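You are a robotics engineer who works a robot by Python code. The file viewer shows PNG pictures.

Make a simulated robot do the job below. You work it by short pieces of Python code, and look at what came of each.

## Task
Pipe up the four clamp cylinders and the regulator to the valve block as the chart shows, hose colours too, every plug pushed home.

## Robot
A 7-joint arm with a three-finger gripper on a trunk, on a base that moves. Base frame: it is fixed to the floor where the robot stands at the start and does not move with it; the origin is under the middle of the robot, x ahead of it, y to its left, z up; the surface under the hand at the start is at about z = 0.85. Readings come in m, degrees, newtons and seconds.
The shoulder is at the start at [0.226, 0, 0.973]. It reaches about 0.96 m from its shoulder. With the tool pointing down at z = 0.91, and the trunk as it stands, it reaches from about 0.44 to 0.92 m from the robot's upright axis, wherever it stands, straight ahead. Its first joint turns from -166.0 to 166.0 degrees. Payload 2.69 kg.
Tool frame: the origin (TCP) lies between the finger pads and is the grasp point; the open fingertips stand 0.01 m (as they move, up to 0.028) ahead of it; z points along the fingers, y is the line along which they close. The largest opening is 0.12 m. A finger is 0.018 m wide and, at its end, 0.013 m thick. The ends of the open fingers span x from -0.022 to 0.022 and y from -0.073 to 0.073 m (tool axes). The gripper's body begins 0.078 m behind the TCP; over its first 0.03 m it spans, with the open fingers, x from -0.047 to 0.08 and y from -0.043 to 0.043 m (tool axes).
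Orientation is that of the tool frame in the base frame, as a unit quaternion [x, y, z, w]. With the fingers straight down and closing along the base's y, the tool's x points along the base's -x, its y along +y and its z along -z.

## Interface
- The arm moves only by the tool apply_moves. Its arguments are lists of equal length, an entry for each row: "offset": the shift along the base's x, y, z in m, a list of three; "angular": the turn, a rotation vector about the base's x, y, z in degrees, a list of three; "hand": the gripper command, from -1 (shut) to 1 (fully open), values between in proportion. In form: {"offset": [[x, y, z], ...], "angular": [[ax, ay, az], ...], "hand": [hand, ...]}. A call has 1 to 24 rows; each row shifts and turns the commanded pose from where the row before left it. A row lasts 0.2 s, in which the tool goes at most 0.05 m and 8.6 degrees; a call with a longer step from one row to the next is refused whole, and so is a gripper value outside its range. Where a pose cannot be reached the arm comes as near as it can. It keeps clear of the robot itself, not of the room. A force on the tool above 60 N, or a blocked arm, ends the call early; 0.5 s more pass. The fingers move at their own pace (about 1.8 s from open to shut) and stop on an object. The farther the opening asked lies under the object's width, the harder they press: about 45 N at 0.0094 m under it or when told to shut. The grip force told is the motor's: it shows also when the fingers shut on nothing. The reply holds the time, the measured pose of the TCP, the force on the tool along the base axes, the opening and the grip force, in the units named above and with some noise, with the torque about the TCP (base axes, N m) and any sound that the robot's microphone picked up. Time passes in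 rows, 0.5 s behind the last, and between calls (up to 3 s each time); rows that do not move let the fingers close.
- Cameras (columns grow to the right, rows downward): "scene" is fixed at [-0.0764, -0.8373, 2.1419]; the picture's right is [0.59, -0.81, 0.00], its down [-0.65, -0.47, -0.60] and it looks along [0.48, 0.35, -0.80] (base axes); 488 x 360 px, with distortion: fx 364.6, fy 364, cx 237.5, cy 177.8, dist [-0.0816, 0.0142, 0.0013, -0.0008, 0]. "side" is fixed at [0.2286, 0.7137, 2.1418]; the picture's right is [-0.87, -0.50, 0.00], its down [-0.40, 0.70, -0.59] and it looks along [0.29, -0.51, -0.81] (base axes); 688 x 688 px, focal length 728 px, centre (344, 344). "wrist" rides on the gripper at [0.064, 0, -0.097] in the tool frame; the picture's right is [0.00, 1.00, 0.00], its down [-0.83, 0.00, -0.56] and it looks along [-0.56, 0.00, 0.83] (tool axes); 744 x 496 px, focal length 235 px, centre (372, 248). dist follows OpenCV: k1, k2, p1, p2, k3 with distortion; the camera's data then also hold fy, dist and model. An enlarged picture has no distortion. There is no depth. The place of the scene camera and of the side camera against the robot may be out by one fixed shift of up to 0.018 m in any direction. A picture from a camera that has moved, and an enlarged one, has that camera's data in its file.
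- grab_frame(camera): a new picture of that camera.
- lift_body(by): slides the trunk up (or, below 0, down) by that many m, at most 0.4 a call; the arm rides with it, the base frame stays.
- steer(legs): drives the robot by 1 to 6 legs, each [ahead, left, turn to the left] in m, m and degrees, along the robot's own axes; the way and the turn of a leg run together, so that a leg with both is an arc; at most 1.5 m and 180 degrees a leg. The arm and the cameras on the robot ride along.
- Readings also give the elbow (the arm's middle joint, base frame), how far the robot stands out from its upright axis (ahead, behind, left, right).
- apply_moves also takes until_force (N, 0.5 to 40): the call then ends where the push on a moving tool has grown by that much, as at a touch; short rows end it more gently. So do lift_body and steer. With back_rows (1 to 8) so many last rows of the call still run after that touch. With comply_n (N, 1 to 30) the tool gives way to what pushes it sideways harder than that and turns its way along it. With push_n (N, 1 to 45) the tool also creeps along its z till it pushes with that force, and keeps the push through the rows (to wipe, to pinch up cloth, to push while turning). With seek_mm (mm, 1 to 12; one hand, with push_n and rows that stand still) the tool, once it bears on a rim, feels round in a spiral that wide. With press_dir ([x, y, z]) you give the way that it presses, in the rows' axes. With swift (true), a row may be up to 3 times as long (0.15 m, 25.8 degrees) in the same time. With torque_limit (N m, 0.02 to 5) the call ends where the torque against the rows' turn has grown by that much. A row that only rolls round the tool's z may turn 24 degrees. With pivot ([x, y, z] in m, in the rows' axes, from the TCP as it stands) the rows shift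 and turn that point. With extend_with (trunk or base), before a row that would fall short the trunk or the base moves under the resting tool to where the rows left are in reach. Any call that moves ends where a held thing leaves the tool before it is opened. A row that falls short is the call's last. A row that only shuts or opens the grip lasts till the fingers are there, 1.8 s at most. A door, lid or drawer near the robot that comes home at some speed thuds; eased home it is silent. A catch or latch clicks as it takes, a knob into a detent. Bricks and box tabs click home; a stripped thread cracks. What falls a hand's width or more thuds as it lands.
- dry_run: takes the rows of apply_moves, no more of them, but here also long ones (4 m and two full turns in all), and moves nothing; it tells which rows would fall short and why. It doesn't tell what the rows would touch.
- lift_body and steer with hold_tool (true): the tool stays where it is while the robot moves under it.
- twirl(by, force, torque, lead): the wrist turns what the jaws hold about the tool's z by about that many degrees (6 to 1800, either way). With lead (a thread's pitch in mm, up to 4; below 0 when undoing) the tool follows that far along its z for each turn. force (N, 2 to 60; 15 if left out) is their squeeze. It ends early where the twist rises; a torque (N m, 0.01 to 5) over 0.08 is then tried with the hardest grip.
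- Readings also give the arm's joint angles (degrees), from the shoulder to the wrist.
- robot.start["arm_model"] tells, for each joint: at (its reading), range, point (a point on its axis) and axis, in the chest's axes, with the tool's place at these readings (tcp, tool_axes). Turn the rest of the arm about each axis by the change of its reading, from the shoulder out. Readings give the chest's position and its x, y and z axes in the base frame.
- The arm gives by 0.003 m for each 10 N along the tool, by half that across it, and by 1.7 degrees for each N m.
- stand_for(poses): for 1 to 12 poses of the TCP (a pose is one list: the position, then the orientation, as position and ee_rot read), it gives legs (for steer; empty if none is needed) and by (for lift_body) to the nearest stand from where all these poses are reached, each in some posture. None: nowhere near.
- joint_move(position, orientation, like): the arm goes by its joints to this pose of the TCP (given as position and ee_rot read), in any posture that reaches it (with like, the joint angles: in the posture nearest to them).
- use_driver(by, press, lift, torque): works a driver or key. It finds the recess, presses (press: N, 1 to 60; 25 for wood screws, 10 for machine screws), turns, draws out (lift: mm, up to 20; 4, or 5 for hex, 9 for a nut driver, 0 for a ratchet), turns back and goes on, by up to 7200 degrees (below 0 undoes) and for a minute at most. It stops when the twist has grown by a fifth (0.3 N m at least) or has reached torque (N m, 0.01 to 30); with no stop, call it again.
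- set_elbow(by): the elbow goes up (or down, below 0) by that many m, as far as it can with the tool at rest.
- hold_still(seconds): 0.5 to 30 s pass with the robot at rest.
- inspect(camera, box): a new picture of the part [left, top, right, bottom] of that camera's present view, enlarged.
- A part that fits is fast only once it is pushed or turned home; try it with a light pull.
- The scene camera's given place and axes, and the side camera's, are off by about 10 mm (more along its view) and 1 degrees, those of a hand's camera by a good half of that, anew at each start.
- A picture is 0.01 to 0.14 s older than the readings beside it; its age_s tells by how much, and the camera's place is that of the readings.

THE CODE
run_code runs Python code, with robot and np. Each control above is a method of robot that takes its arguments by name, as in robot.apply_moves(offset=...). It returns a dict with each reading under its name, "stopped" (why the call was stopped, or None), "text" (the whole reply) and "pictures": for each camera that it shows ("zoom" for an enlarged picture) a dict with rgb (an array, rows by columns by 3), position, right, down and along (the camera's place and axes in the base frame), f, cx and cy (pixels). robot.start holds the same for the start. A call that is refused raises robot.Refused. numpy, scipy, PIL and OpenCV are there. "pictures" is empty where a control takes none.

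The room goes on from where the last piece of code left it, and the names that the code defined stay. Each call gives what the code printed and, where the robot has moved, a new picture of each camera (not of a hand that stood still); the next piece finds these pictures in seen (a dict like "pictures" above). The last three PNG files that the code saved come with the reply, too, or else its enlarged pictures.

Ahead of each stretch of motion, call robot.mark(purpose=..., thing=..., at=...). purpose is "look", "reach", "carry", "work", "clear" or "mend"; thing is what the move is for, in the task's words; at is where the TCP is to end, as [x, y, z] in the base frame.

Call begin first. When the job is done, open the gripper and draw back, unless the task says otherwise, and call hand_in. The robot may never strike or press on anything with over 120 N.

Request:
begin()

```text
The code runs in /workdir/runs/start0.
time: 0.0
position: [0.5702, 0.0636, 1.0009]
ee_rot: [0.0, 1.0, 0.0, 0.0]
contact_force: [-0.1, 0.4, -0.3]
ft_torque: [0.0, -0.01, 0.01]
finger_gap: 0.1201
gripper_force: 0.0
joint angles: [-75.1, 109.5, 58.1, 116.7, 56.9, 107.2, 127.6]
elbow: [0.3413, 0.3148, 1.11]
trunk travel left (down, up): [-0.55, 0.063]
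robot x, y, heading: [-0.0021, -0.0018, -0.0]
stands out: [0.621, 0.306, 0.386, 0.306]
chest position: [0.1252, 0.0003, 0.9726]
chest axes: [[1.0, 0.0, 0.0], [0.0, 1.0, 0.0], [0.0, 0.0, 1.0]]
at 0 s; pictures: scene, wrist, side
```

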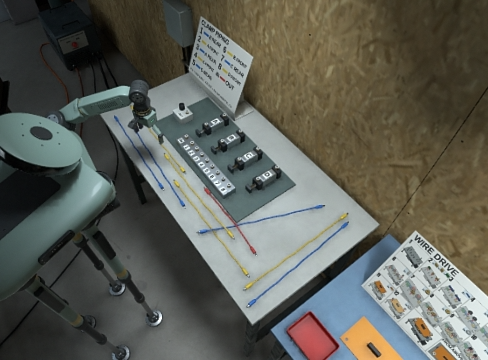

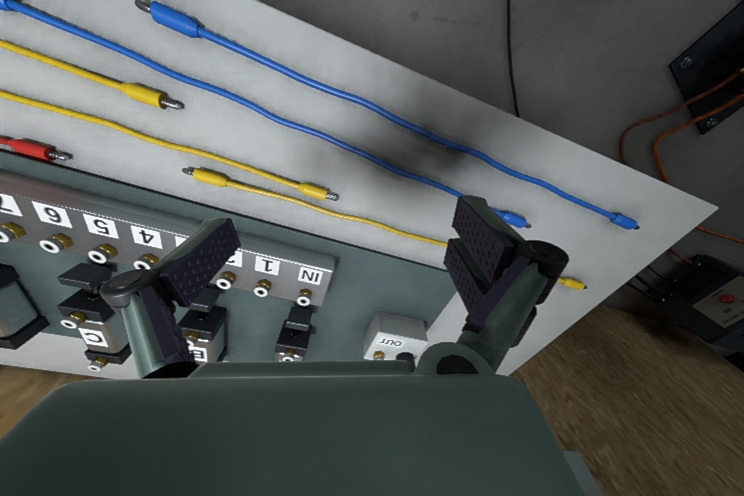

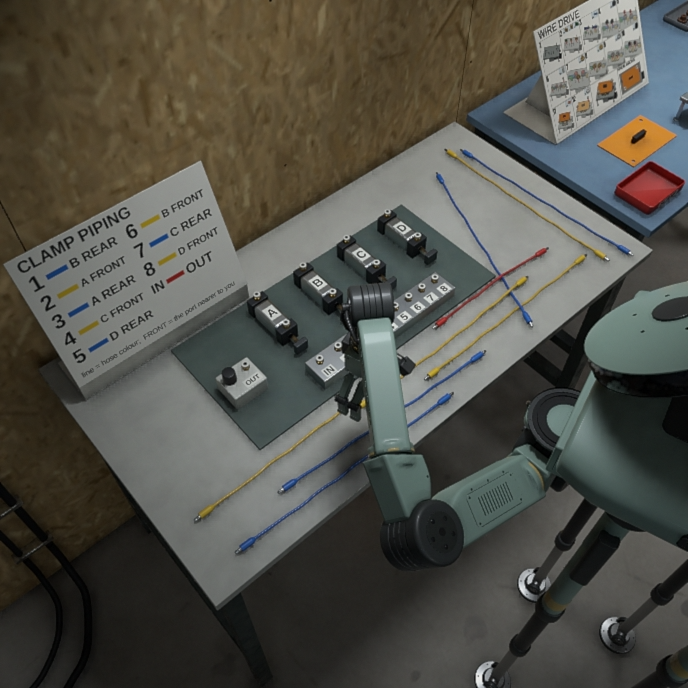

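```python
import numpy as np, cv2
from PIL import Image
print(robot.start.keys())
print(robot.start['arm_model'])
for k,v in robot.start['pictures'].items():
    print(k,{a:b for a,b in v.items() if a!='rgb'})
r=robot.inspect(camera='side',box=[0,150,260,410])
print(r['text'])
Image.fromarray(r['pictures']['zoom']['rgb']).save('a.png')
r=robot.inspect(camera='side',box=[200,180,500,480])
Image.fromarray(r['pictures']['zoom']['rgb']).save('b.png')
print({a:b for a,b in r['pictures']['zoom'].items() if a!='rgb'}, r['pictures']['zoom']['rgb'].shape)
r=robot.inspect(camera='scene',box=[100,60,360,320])
Image.fromarray(r['pictures']['zoom']['rgb']).save('c.png')
```

```text
dict_keys(['stopped', 'text', 'time', 'position', 'ee_rot', 'contact_force', 'ft_torque', 'finger_gap', 'gripper_force', 'joint angles', 'elbow', 'trunk travel left (down, up)', 'robot x, y, heading', 'stands out', 'chest position', 'chest axes', 'pictures', 'arm_model'])
{'at': [-75.07, 109.46, 58.06, 116.73, 56.9, 107.18, 127.59], 'range': [[-164.0, 164.0], [-66.0, 124.0], [-147.0, 147.0], [2.0, 147.0], [-164.0, 164.0], [-115.0, 115.0], [-172.0, 172.0]], 'point': [[0.1, 0.0, 0.1], [0.1, 0.0, 0.0], [0.1262, 0.0984, 0.036], [0.2148, 0.3143, 0.1375], [0.3018, 0.2496, 0.19], [0.4444, 0.0643, 0.2624], [0.4445, 0.0642, 0.1924]], 'axis': [[0.0, 0.0, -1.0], [0.9663, -0.2576, 0.0], [0.2428, 0.9111, 0.3332], [0.5841, 0.1369, -0.8001], [0.5826, -0.7571, 0.2957], [0.7925, 0.6099, 0.0002], [0.0005, -0.0002, -1.0]], 'slides': [False, False, False, False, False, False, False], 'tcp': [0.4445, 0.0642, 0.027], 'tool_axes': [[-1.0, 0.0002, -0.0005], [0.0002, 1.0, -0.0002], [0.0005, -0.0002, -1.0]]}
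scene {'position': array([-0.0764, -0.8373,  2.1419]), 'right': array([ 0.5901, -0.8074,  0.    ]), 'down': array([-0.648 , -0.4736, -0.5966]), 'along': array([ 0.4816,  0.352 , -0.8026]), 'f': 364.6, 'cx': 237.5, 'cy': 177.8, 'fy': 364.0, 'dist': array([-0.0816,  0.0142,  0.0013, -0.0008,  0.    ]), 'model': 'radial', 'age_s': 0.05}
wrist {'position': array([0.5067, 0.0642, 1.0981]), 'right': array([-3.5e-03,  1.0e+00, -2.0e-04]), 'down': array([0.8314, 0.003 , 0.5558]), 'along': array([ 0.5558,  0.0018, -0.8314]), 'f': 235.4, 'cx': 372.0, 'cy': 248.0, 'age_s': 0.049}
side {'position': array([0.2286, 0.7137, 2.1418]), 'right': array([-0.8666, -0.499 ,  0.    ]), 'down': array([-0.403 ,  0.7   , -0.5896]), 'along': array([ 0.2942, -0.5109, -0.8077]), 'f': 728.1, 'cx': 344.0, 'cy': 344.0, 'age_s': 0.033}
2.65 times; it has an f, cx and cy of its own
{'position': array([0.2286, 0.7137, 2.1418]), 'right': array([-0.8666, -0.499 ,  0.    ]), 'down': array([-0.403 ,  0.7   , -0.5896]), 'along': array([ 0.2942, -0.5109, -0.8077]), 'f': 1669.8, 'cx': 330.2, 'cy': 376.1, 'age_s': 0.033} (688, 688, 3)
at 0 s; pictures: a.png, b.png, c.png
```

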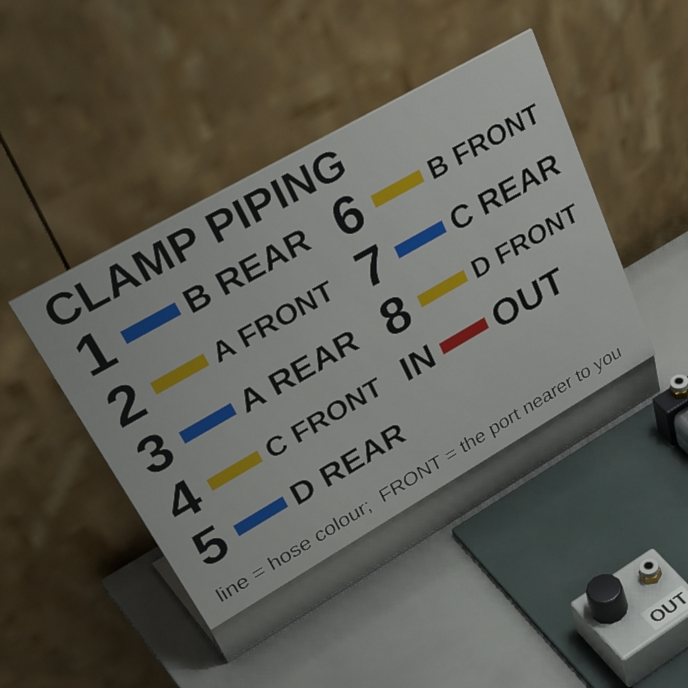

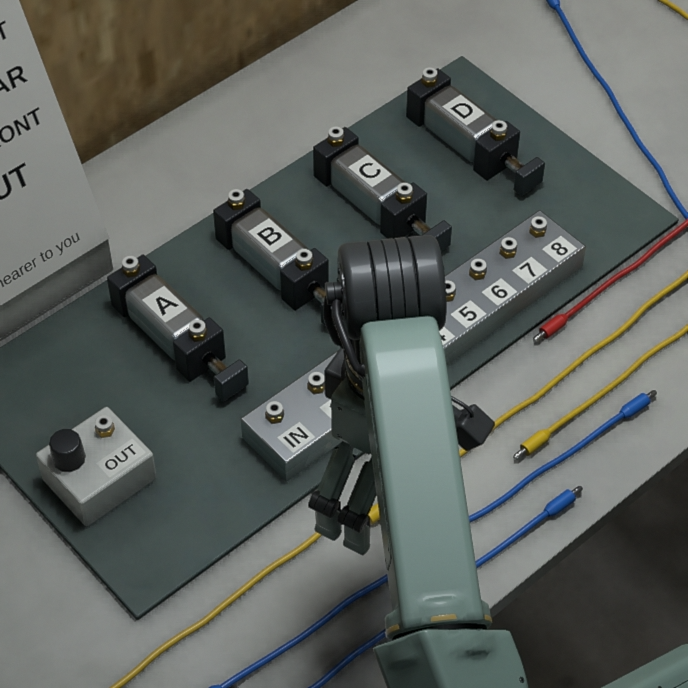

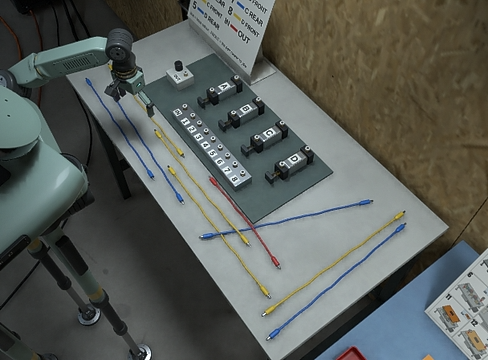

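```python
Z={}
def zoom(cam,box,name):
    r=robot.inspect(camera=cam,box=box)
    p=r['pictures']['zoom']; Z[name]=p
    Image.fromarray(p['rgb']).save(name+'.png')
    return p
zoom('side',[410,130,660,380],'s1')
zoom('side',[400,290,520,410],'s2')
zoom('wrist',[0,0,372,248],'w1')
```

```text
at 0 s; pictures: s1.png, s2.png, w1.png
```

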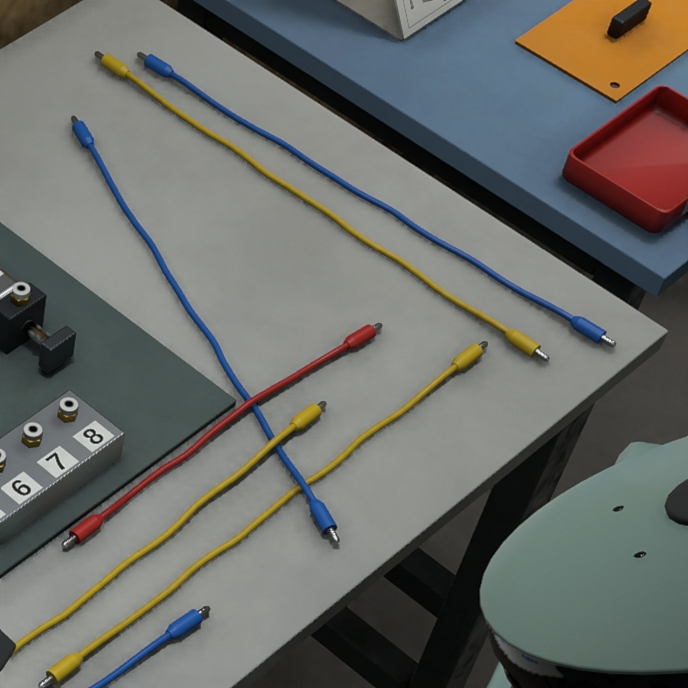

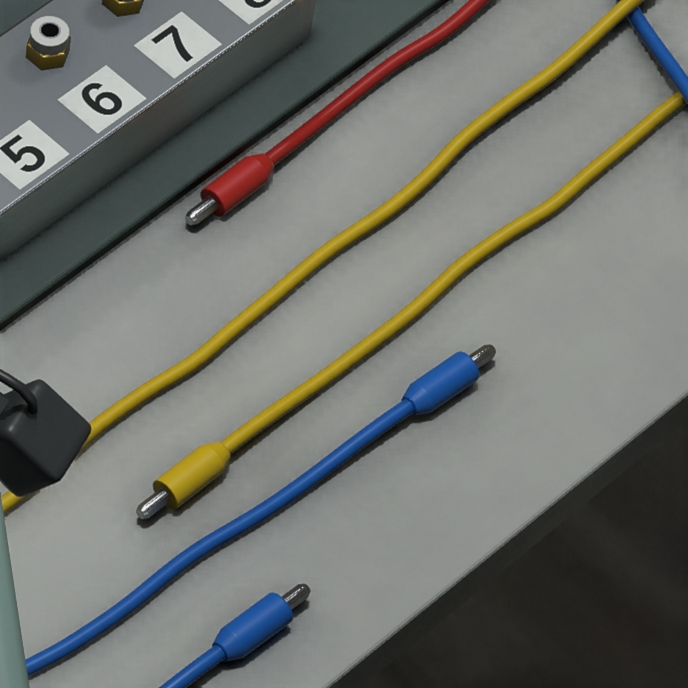

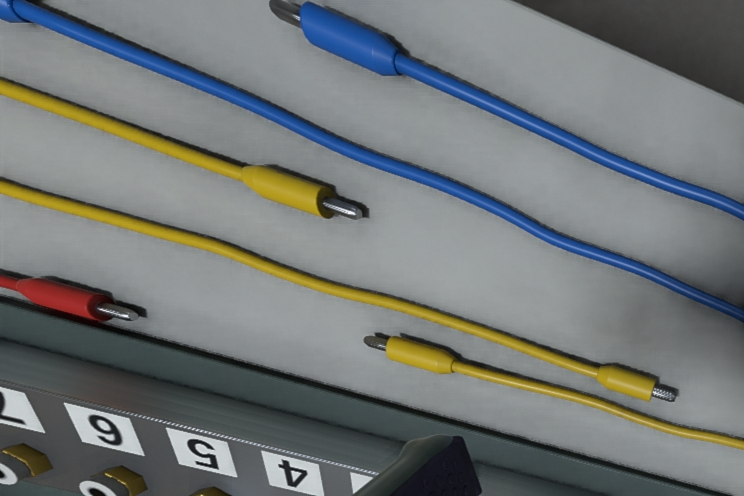

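```python
zoom('wrist',[400,170,640,400],'w2')
zoom('wrist',[60,190,300,400],'w3')
zoom('side',[310,310,430,430],'s3')
```

```text
at 0 s; pictures: w2.png, w3.png, s3.png
```

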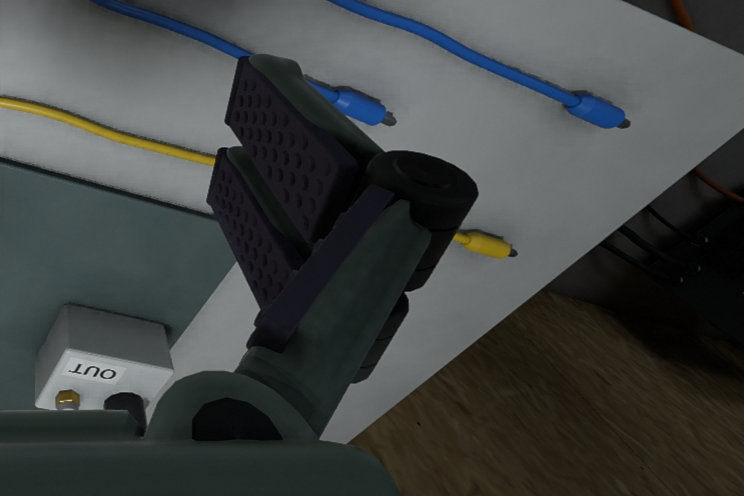

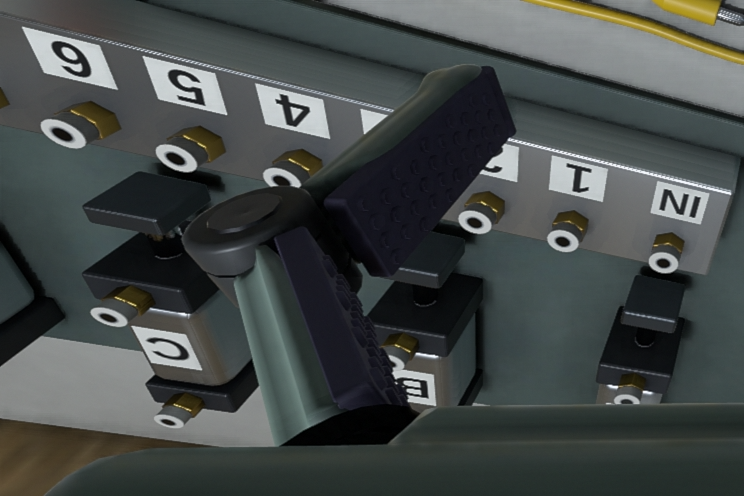

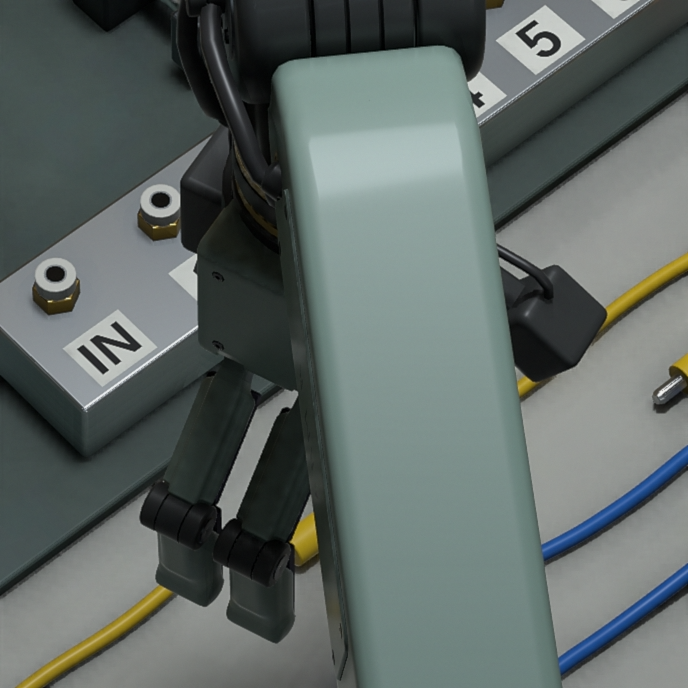

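```python
zoom('scene',[110,75,191,156],'c1')
zoom('scene',[165,95,246,155],'c2')
zoom('scene',[205,140,286,200],'c3')
```

```text
at 0 s; pictures: c1.png, c2.png, c3.png
```

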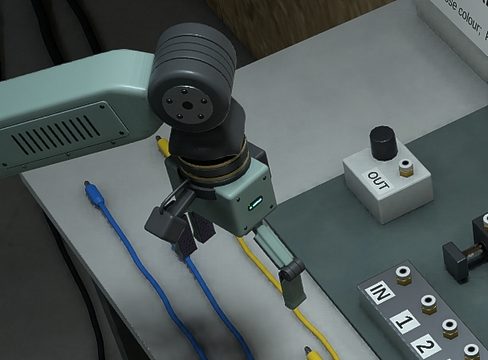

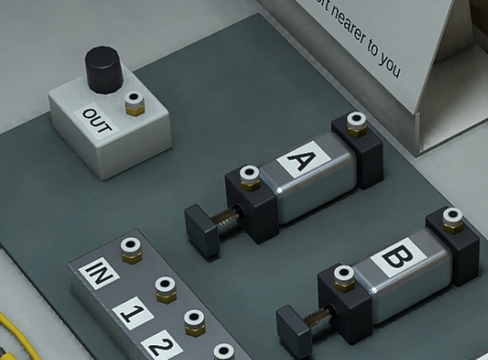

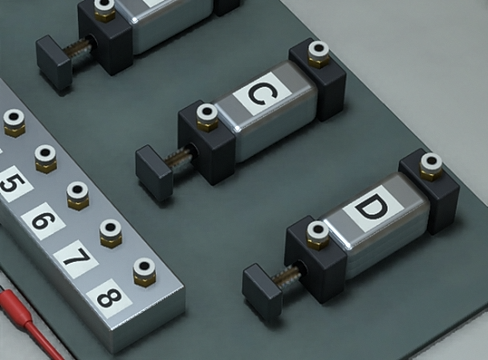

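```python
from scipy.spatial.transform import Rotation as Rot
from scipy.optimize import least_squares
from scipy import ndimage as ndi
S0=robot.start['pictures']
def camR(p): return np.array([p['right'],p['down'],p['along']],float)
def ray(p,uv):
    u,v=uv
    x=(u-p['cx'])/p['f']; y=(v-p['cy'])/p.get('fy',p['f'])
    if 'dist' in p:
        K=np.array([[p['f'],0,p['cx']],[0,p['fy'],p['cy']],[0,0,1]])
        x,y=cv2.undistortPoints(np.array([[[u,v]]],float),K,np.array(p['dist']))[0,0]
    d=camR(p).T@np.array([x,y,1.]); return np.array(p['position'],float),d/np.linalg.norm(d)
def proj(p,X):
    X=np.atleast_2d(X); c=(X-p['position'])@camR(p).T
    x=c[:,0]/c[:,2]; y=c[:,1]/c[:,2]
    if 'dist' in p:
        k1,k2,p1,p2,k3=p['dist']; r2=x*x+y*y; s=1+k1*r2+k2*r2*r2
        x,y=x*s+2*p1*x*y+p2*(r2+2*x*x), y*s+p1*(r2+2*y*y)+2*p2*x*y
    return np.stack([x*p['f']+p['cx'],y*p.get('fy',p['f'])+p['cy']],1)
def onz(p,uv,z):
    o,d=ray(p,uv); return o+d*(z-o[2])/d[2]
def tri(rays):
    A=np.zeros((3,3));b=np.zeros(3)
    for o,d in rays:
        M=np.eye(3)-np.outer(d,d);A+=M;b+=M@o
    X=np.linalg.solve(A,b)
    return X,[np.linalg.norm(np.cross(X-o,d)) for o,d in rays]
zoom('side',[200,180,500,480],'sb')
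sb={'OUT':(105,425),'IN':(275,408),'1':(317,379),'6':(479,265),'7':(509,243),'8':(539,222),'AR':(130,263),'AF':(198,327),'BR':(236,197),'BF':(304,258),'CR':(336,135),'CF':(404,191),'DR':(430,75),'DF':(499,128)}
c2={'OUT':(135,98),'IN':(131,245),'1':(165,284),'2':(194,318),'AR':(357,119),'AF':(249,173),'BR':(453,215),'BF':(344,273)}
c3={'4':(14,116),'5':(45,152),'6':(77,189),'7':(111,227),'8':(145,266),'CR':(319,49),'CF':(207,111),'DR':(431,161),'DF':(317,230)}
w3={'IN':(663,263),'1':(563,240),'2':(475,222),'5':(177,158),'6':(63,133),'CF':(110,316),'CR':(170,420)}
for k in sb:
    rs=[ray(Z['sb'],sb[k])]
    if k in c2: rs.append(ray(Z['c2'],c2[k]))
    if k in c3: rs.append(ray(Z['c3'],c3[k]))
    X,e=tri(rs); s=''
    if k in w3:
        X2,e2=tri([rs[0],ray(Z['w3'],w3[k])]);X3,e3=tri([rs[1],ray(Z['w3'],w3[k])]); s=f'{X2.round(4)} {np.round(e2[0],4)} {X3.round(4)} {np.round(e3[0],4)}'
    print(k,X.round(4),np.round(e,4),s)
for k in ['sb','c2','w3']: print({a:b for a,b in Z[k].items() if a!='rgb'})
```

```text
OUT [0.8061 0.1045 0.9571] [0.0038 0.0038] 
IN [0.6917 0.0104 0.9466] [0.003 0.003] [ 0.7028 -0.0109  0.9113] 0.0016 [0.682  0.0022 0.9472] 0.0113
1 [ 0.6764 -0.0357  0.9461] [0.0036 0.0036] [ 0.6835 -0.0524  0.917 ] 0.0001 [ 0.6721 -0.0384  0.942 ] 0.0095
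6 [ 0.6136 -0.2266  0.9447] [0.0052 0.0052] [ 0.6265 -0.2501  0.908 ] 0.007 [ 0.6249 -0.2188  0.9275] 0.004
7 [ 0.6016 -0.2654  0.9442] [0.0053 0.0053] 
8 [ 0.589  -0.3037  0.9439] [0.0056 0.0056] 
AR [ 0.8871 -0.0548  0.9613] [0.0039 0.0039] 
AF [ 0.7924 -0.0233  0.9606] [0.0035 0.0035] 
BR [ 0.8476 -0.1751  0.9595] [0.005 0.005] 
BF [ 0.7539 -0.1434  0.9574] [0.005 0.005] 
CR [ 0.8079 -0.2959  0.9577] [0.0062 0.0062] [ 0.8207 -0.3179  0.9224] 0.0045 [ 0.8165 -0.2931  0.9376] 0.0118
CF [ 0.7145 -0.2642  0.9569] [0.0058 0.0058] [ 0.7257 -0.2847  0.9233] 0.0052 [ 0.7233 -0.2593  0.9384] 0.009
DR [ 0.7675 -0.4164  0.9582] [0.0068 0.0068] 
DF [ 0.6737 -0.3854  0.9565] [0.0063 0.0063] 
{'position': array([0.2286, 0.7137, 2.1418]), 'right': array([-0.8666, -0.499 ,  0.    ]), 'down': array([-0.403 ,  0.7   , -0.5896]), 'along': array([ 0.2942, -0.5109, -0.8077]), 'f': 1669.8, 'cx': 330.2, 'cy': 376.1, 'age_s': 0.033}
{'position': array([-0.0764, -0.8373,  2.1419]), 'right': array([ 0.5901, -0.8074,  0.    ]), 'down': array([-0.648 , -0.4736, -0.5966]), 'along': array([ 0.4816,  0.352 , -0.8026]), 'f': 2158.0, 'cx': 434.8, 'cy': 494.8, 'age_s': 0.05}
{'position': array([0.5067, 0.0642, 1.0981]), 'right': array([-3.5e-03,  1.0e+00, -2.0e-04]), 'down': array([0.8314, 0.003 , 0.5558]), 'along': array([ 0.5558,  0.0018, -0.8314]), 'f': 556.1, 'cx': 825.5, 'cy': 137.0, 'age_s': 0.049}
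at 0 s; pictures: sb.png
```

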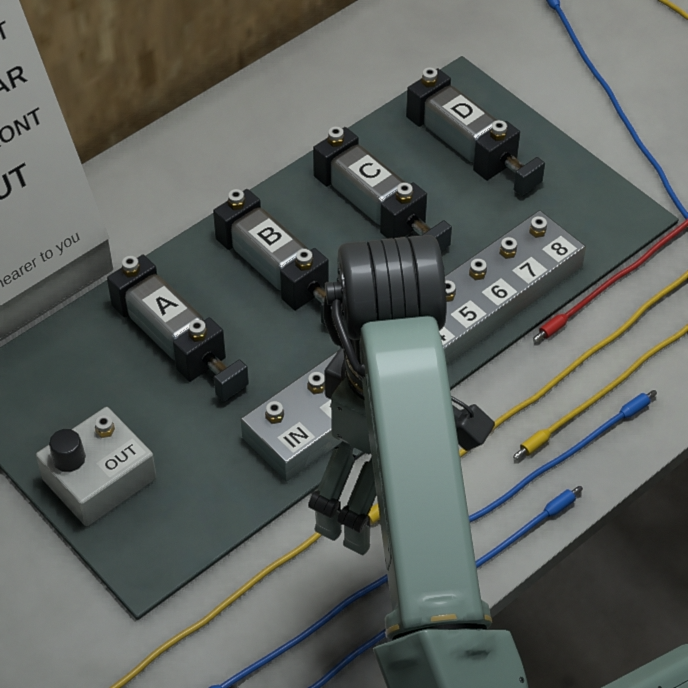

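```python
import time
SIZE={'side':(688,688),'scene':(488,360),'wrist':(744,496)}
F0={'side':728.1,'scene':364.6,'wrist':235.4}
def mosaic(cam,box,k=6):
    W,H=SIZE[cam]; tw,th=W/k,H/k
    l,t,r,b=box
    nx=max(1,int(np.ceil((r-l-4)/(tw-6)))); ny=max(1,int(np.ceil((b-t-4)/(th-6))))
    if r-l<=tw: nx=1
    if b-t<=th: ny=1
    xs=np.linspace(l,r-tw,nx) if nx>1 else [(l+r-tw)/2]; ys=np.linspace(t,b-th,ny) if ny>1 else [(t+b-th)/2]
    tiles=[]
    for y in ys:
        for x in xs:
            x=float(np.clip(x,0,W-tw)); y=float(np.clip(y,0,H-th))
            p=robot.inspect(camera=cam,box=[x,y,x+tw,y+th])['pictures']['zoom']; tiles.append(p)
    f=F0[cam]*k
    x0=min(-p['cx']/p['f'] for p in tiles); x1=max((W-p['cx'])/p['f'] for p in tiles)
    y0=min(-p['cy']/p['f'] for p in tiles); y1=max((H-p['cy'])/p['f'] for p in tiles)
    cx,cy=-x0*f,-y0*f; w,h=int((x1-x0)*f),int((y1-y0)*f)
    acc=np.zeros((h,w,3),np.float32); wt=np.zeros((h,w),np.float32)
    for p in tiles:
        s=f/p['f']
        # pixel-centre convention: index i is at i+0.5
        M=np.array([[s,0,cx-s*p['cx']+0.5*s-0.5],[0,s,cy-s*p['cy']+0.5*s-0.5]])
        m=np.minimum.outer(np.minimum(np.arange(H)+1,H-np.arange(H)),np.minimum(np.arange(W)+1,W-np.arange(W))).astype(np.float32)
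        mm=cv2.warpAffine(m,M,(w,h)); acc+=cv2.warpAffine(p['rgb'].astype(np.float32),M,(w,h),borderMode=cv2.BORDER_REPLICATE)*mm[...,None]; wt+=mm
    out={a:np.mean([p[a] for p in tiles],0) for a in ['position','right','down','along']}
    out.update(f=f,cx=cx,cy=cy,rgb=(acc/np.maximum(wt,1e-6)[...,None]).astype(np.uint8),cam=cam)
    return out
t=time.time()
M0={}
M0['side']=mosaic('side',[160,115,665,615],6); print(time.time()-t)
M0['scene']=mosaic('scene',[95,65,385,330],6); print(time.time()-t)
M0['wrist']=mosaic('wrist',[0,0,744,390],4); print(time.time()-t)
for k,p in M0.items():
    print(k,p['rgb'].shape,p['f'],p['cx'],p['cy'],p['position'],p['along'])
    Image.fromarray(p['rgb']).save(f'm0_{k}.png')
import os; print(os.getcwd(), os.cpu_count())
```

```text
41.13996386528015
55.62315392494202
76.42754483222961
side (2999, 3029, 3) 4368.6 1103.977978248426 1373.945955352032 [0.2286 0.7137 2.1418] [ 0.2942 -0.5109 -0.8077]
scene (1633, 1793, 3) 2187.6000000000004 880.039866917402 694.0490344728937 [-0.0764 -0.8373  2.1419] [ 0.4816  0.352  -0.8026]
wrist (1559, 2975, 3) 941.6 1487.68400934381 991.7893395625399 [0.5067 0.0642 1.0981] [ 0.5558  0.0018 -0.8314]
/workdir/runs/start0 2
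at 0 s; pictures: m0_scene.png
```

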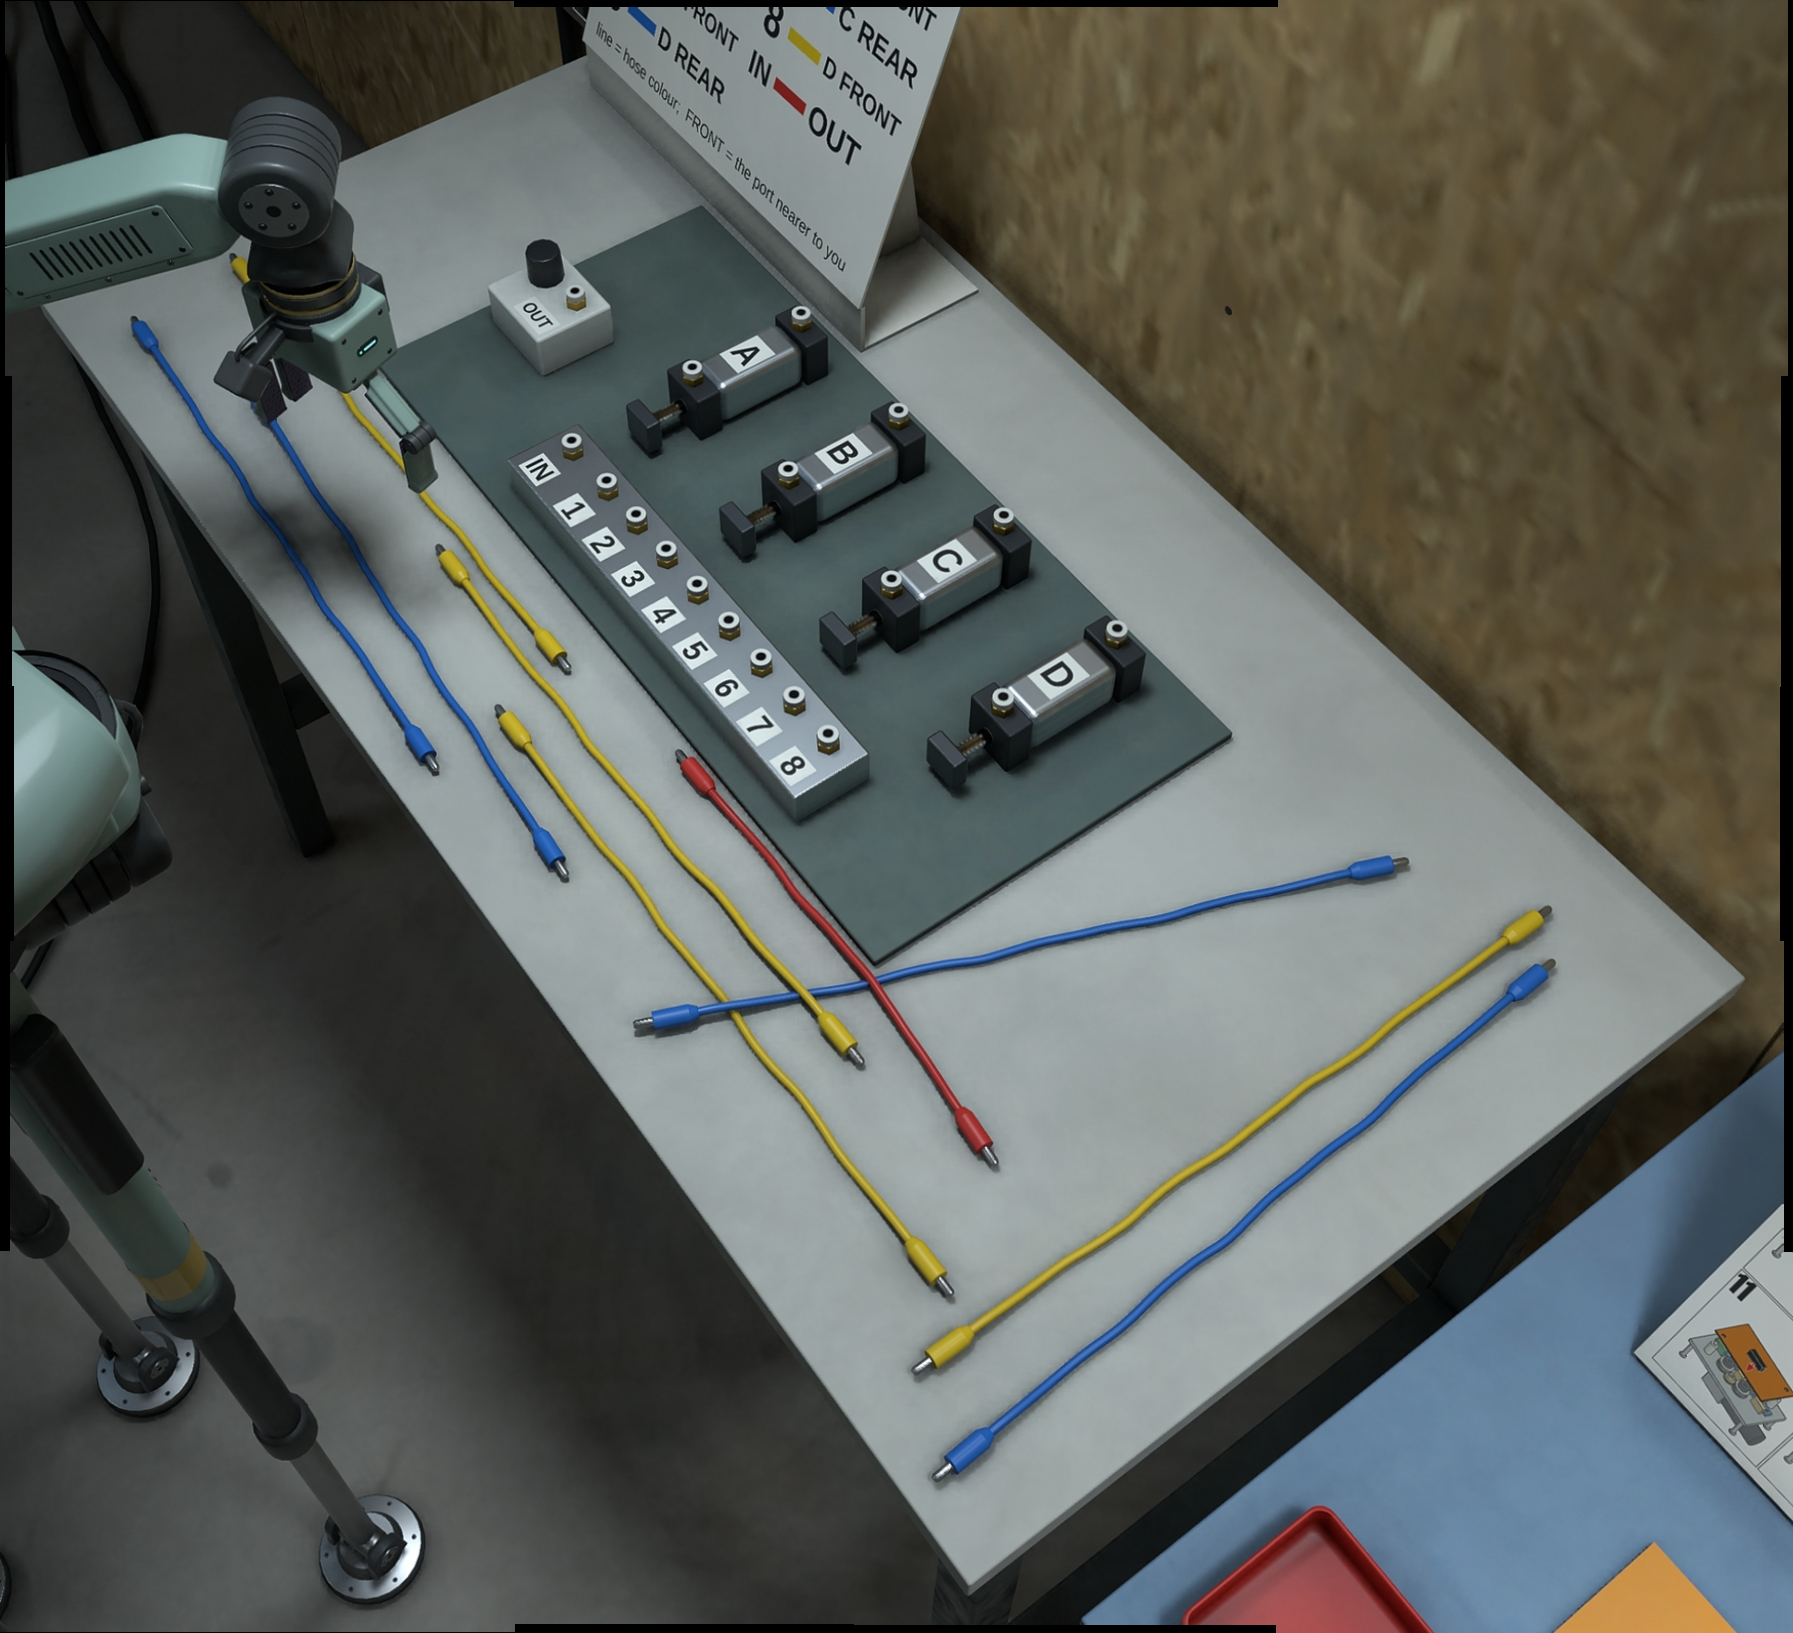

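```python
Image.fromarray(M0['side']['rgb']).resize((1515,1500),Image.LANCZOS).save('v1.png')
Image.fromarray(M0['wrist']['rgb']).resize((1488,780),Image.LANCZOS).save('v2.png')
```

```text
at 0 s; pictures: v1.png, v2.png
```

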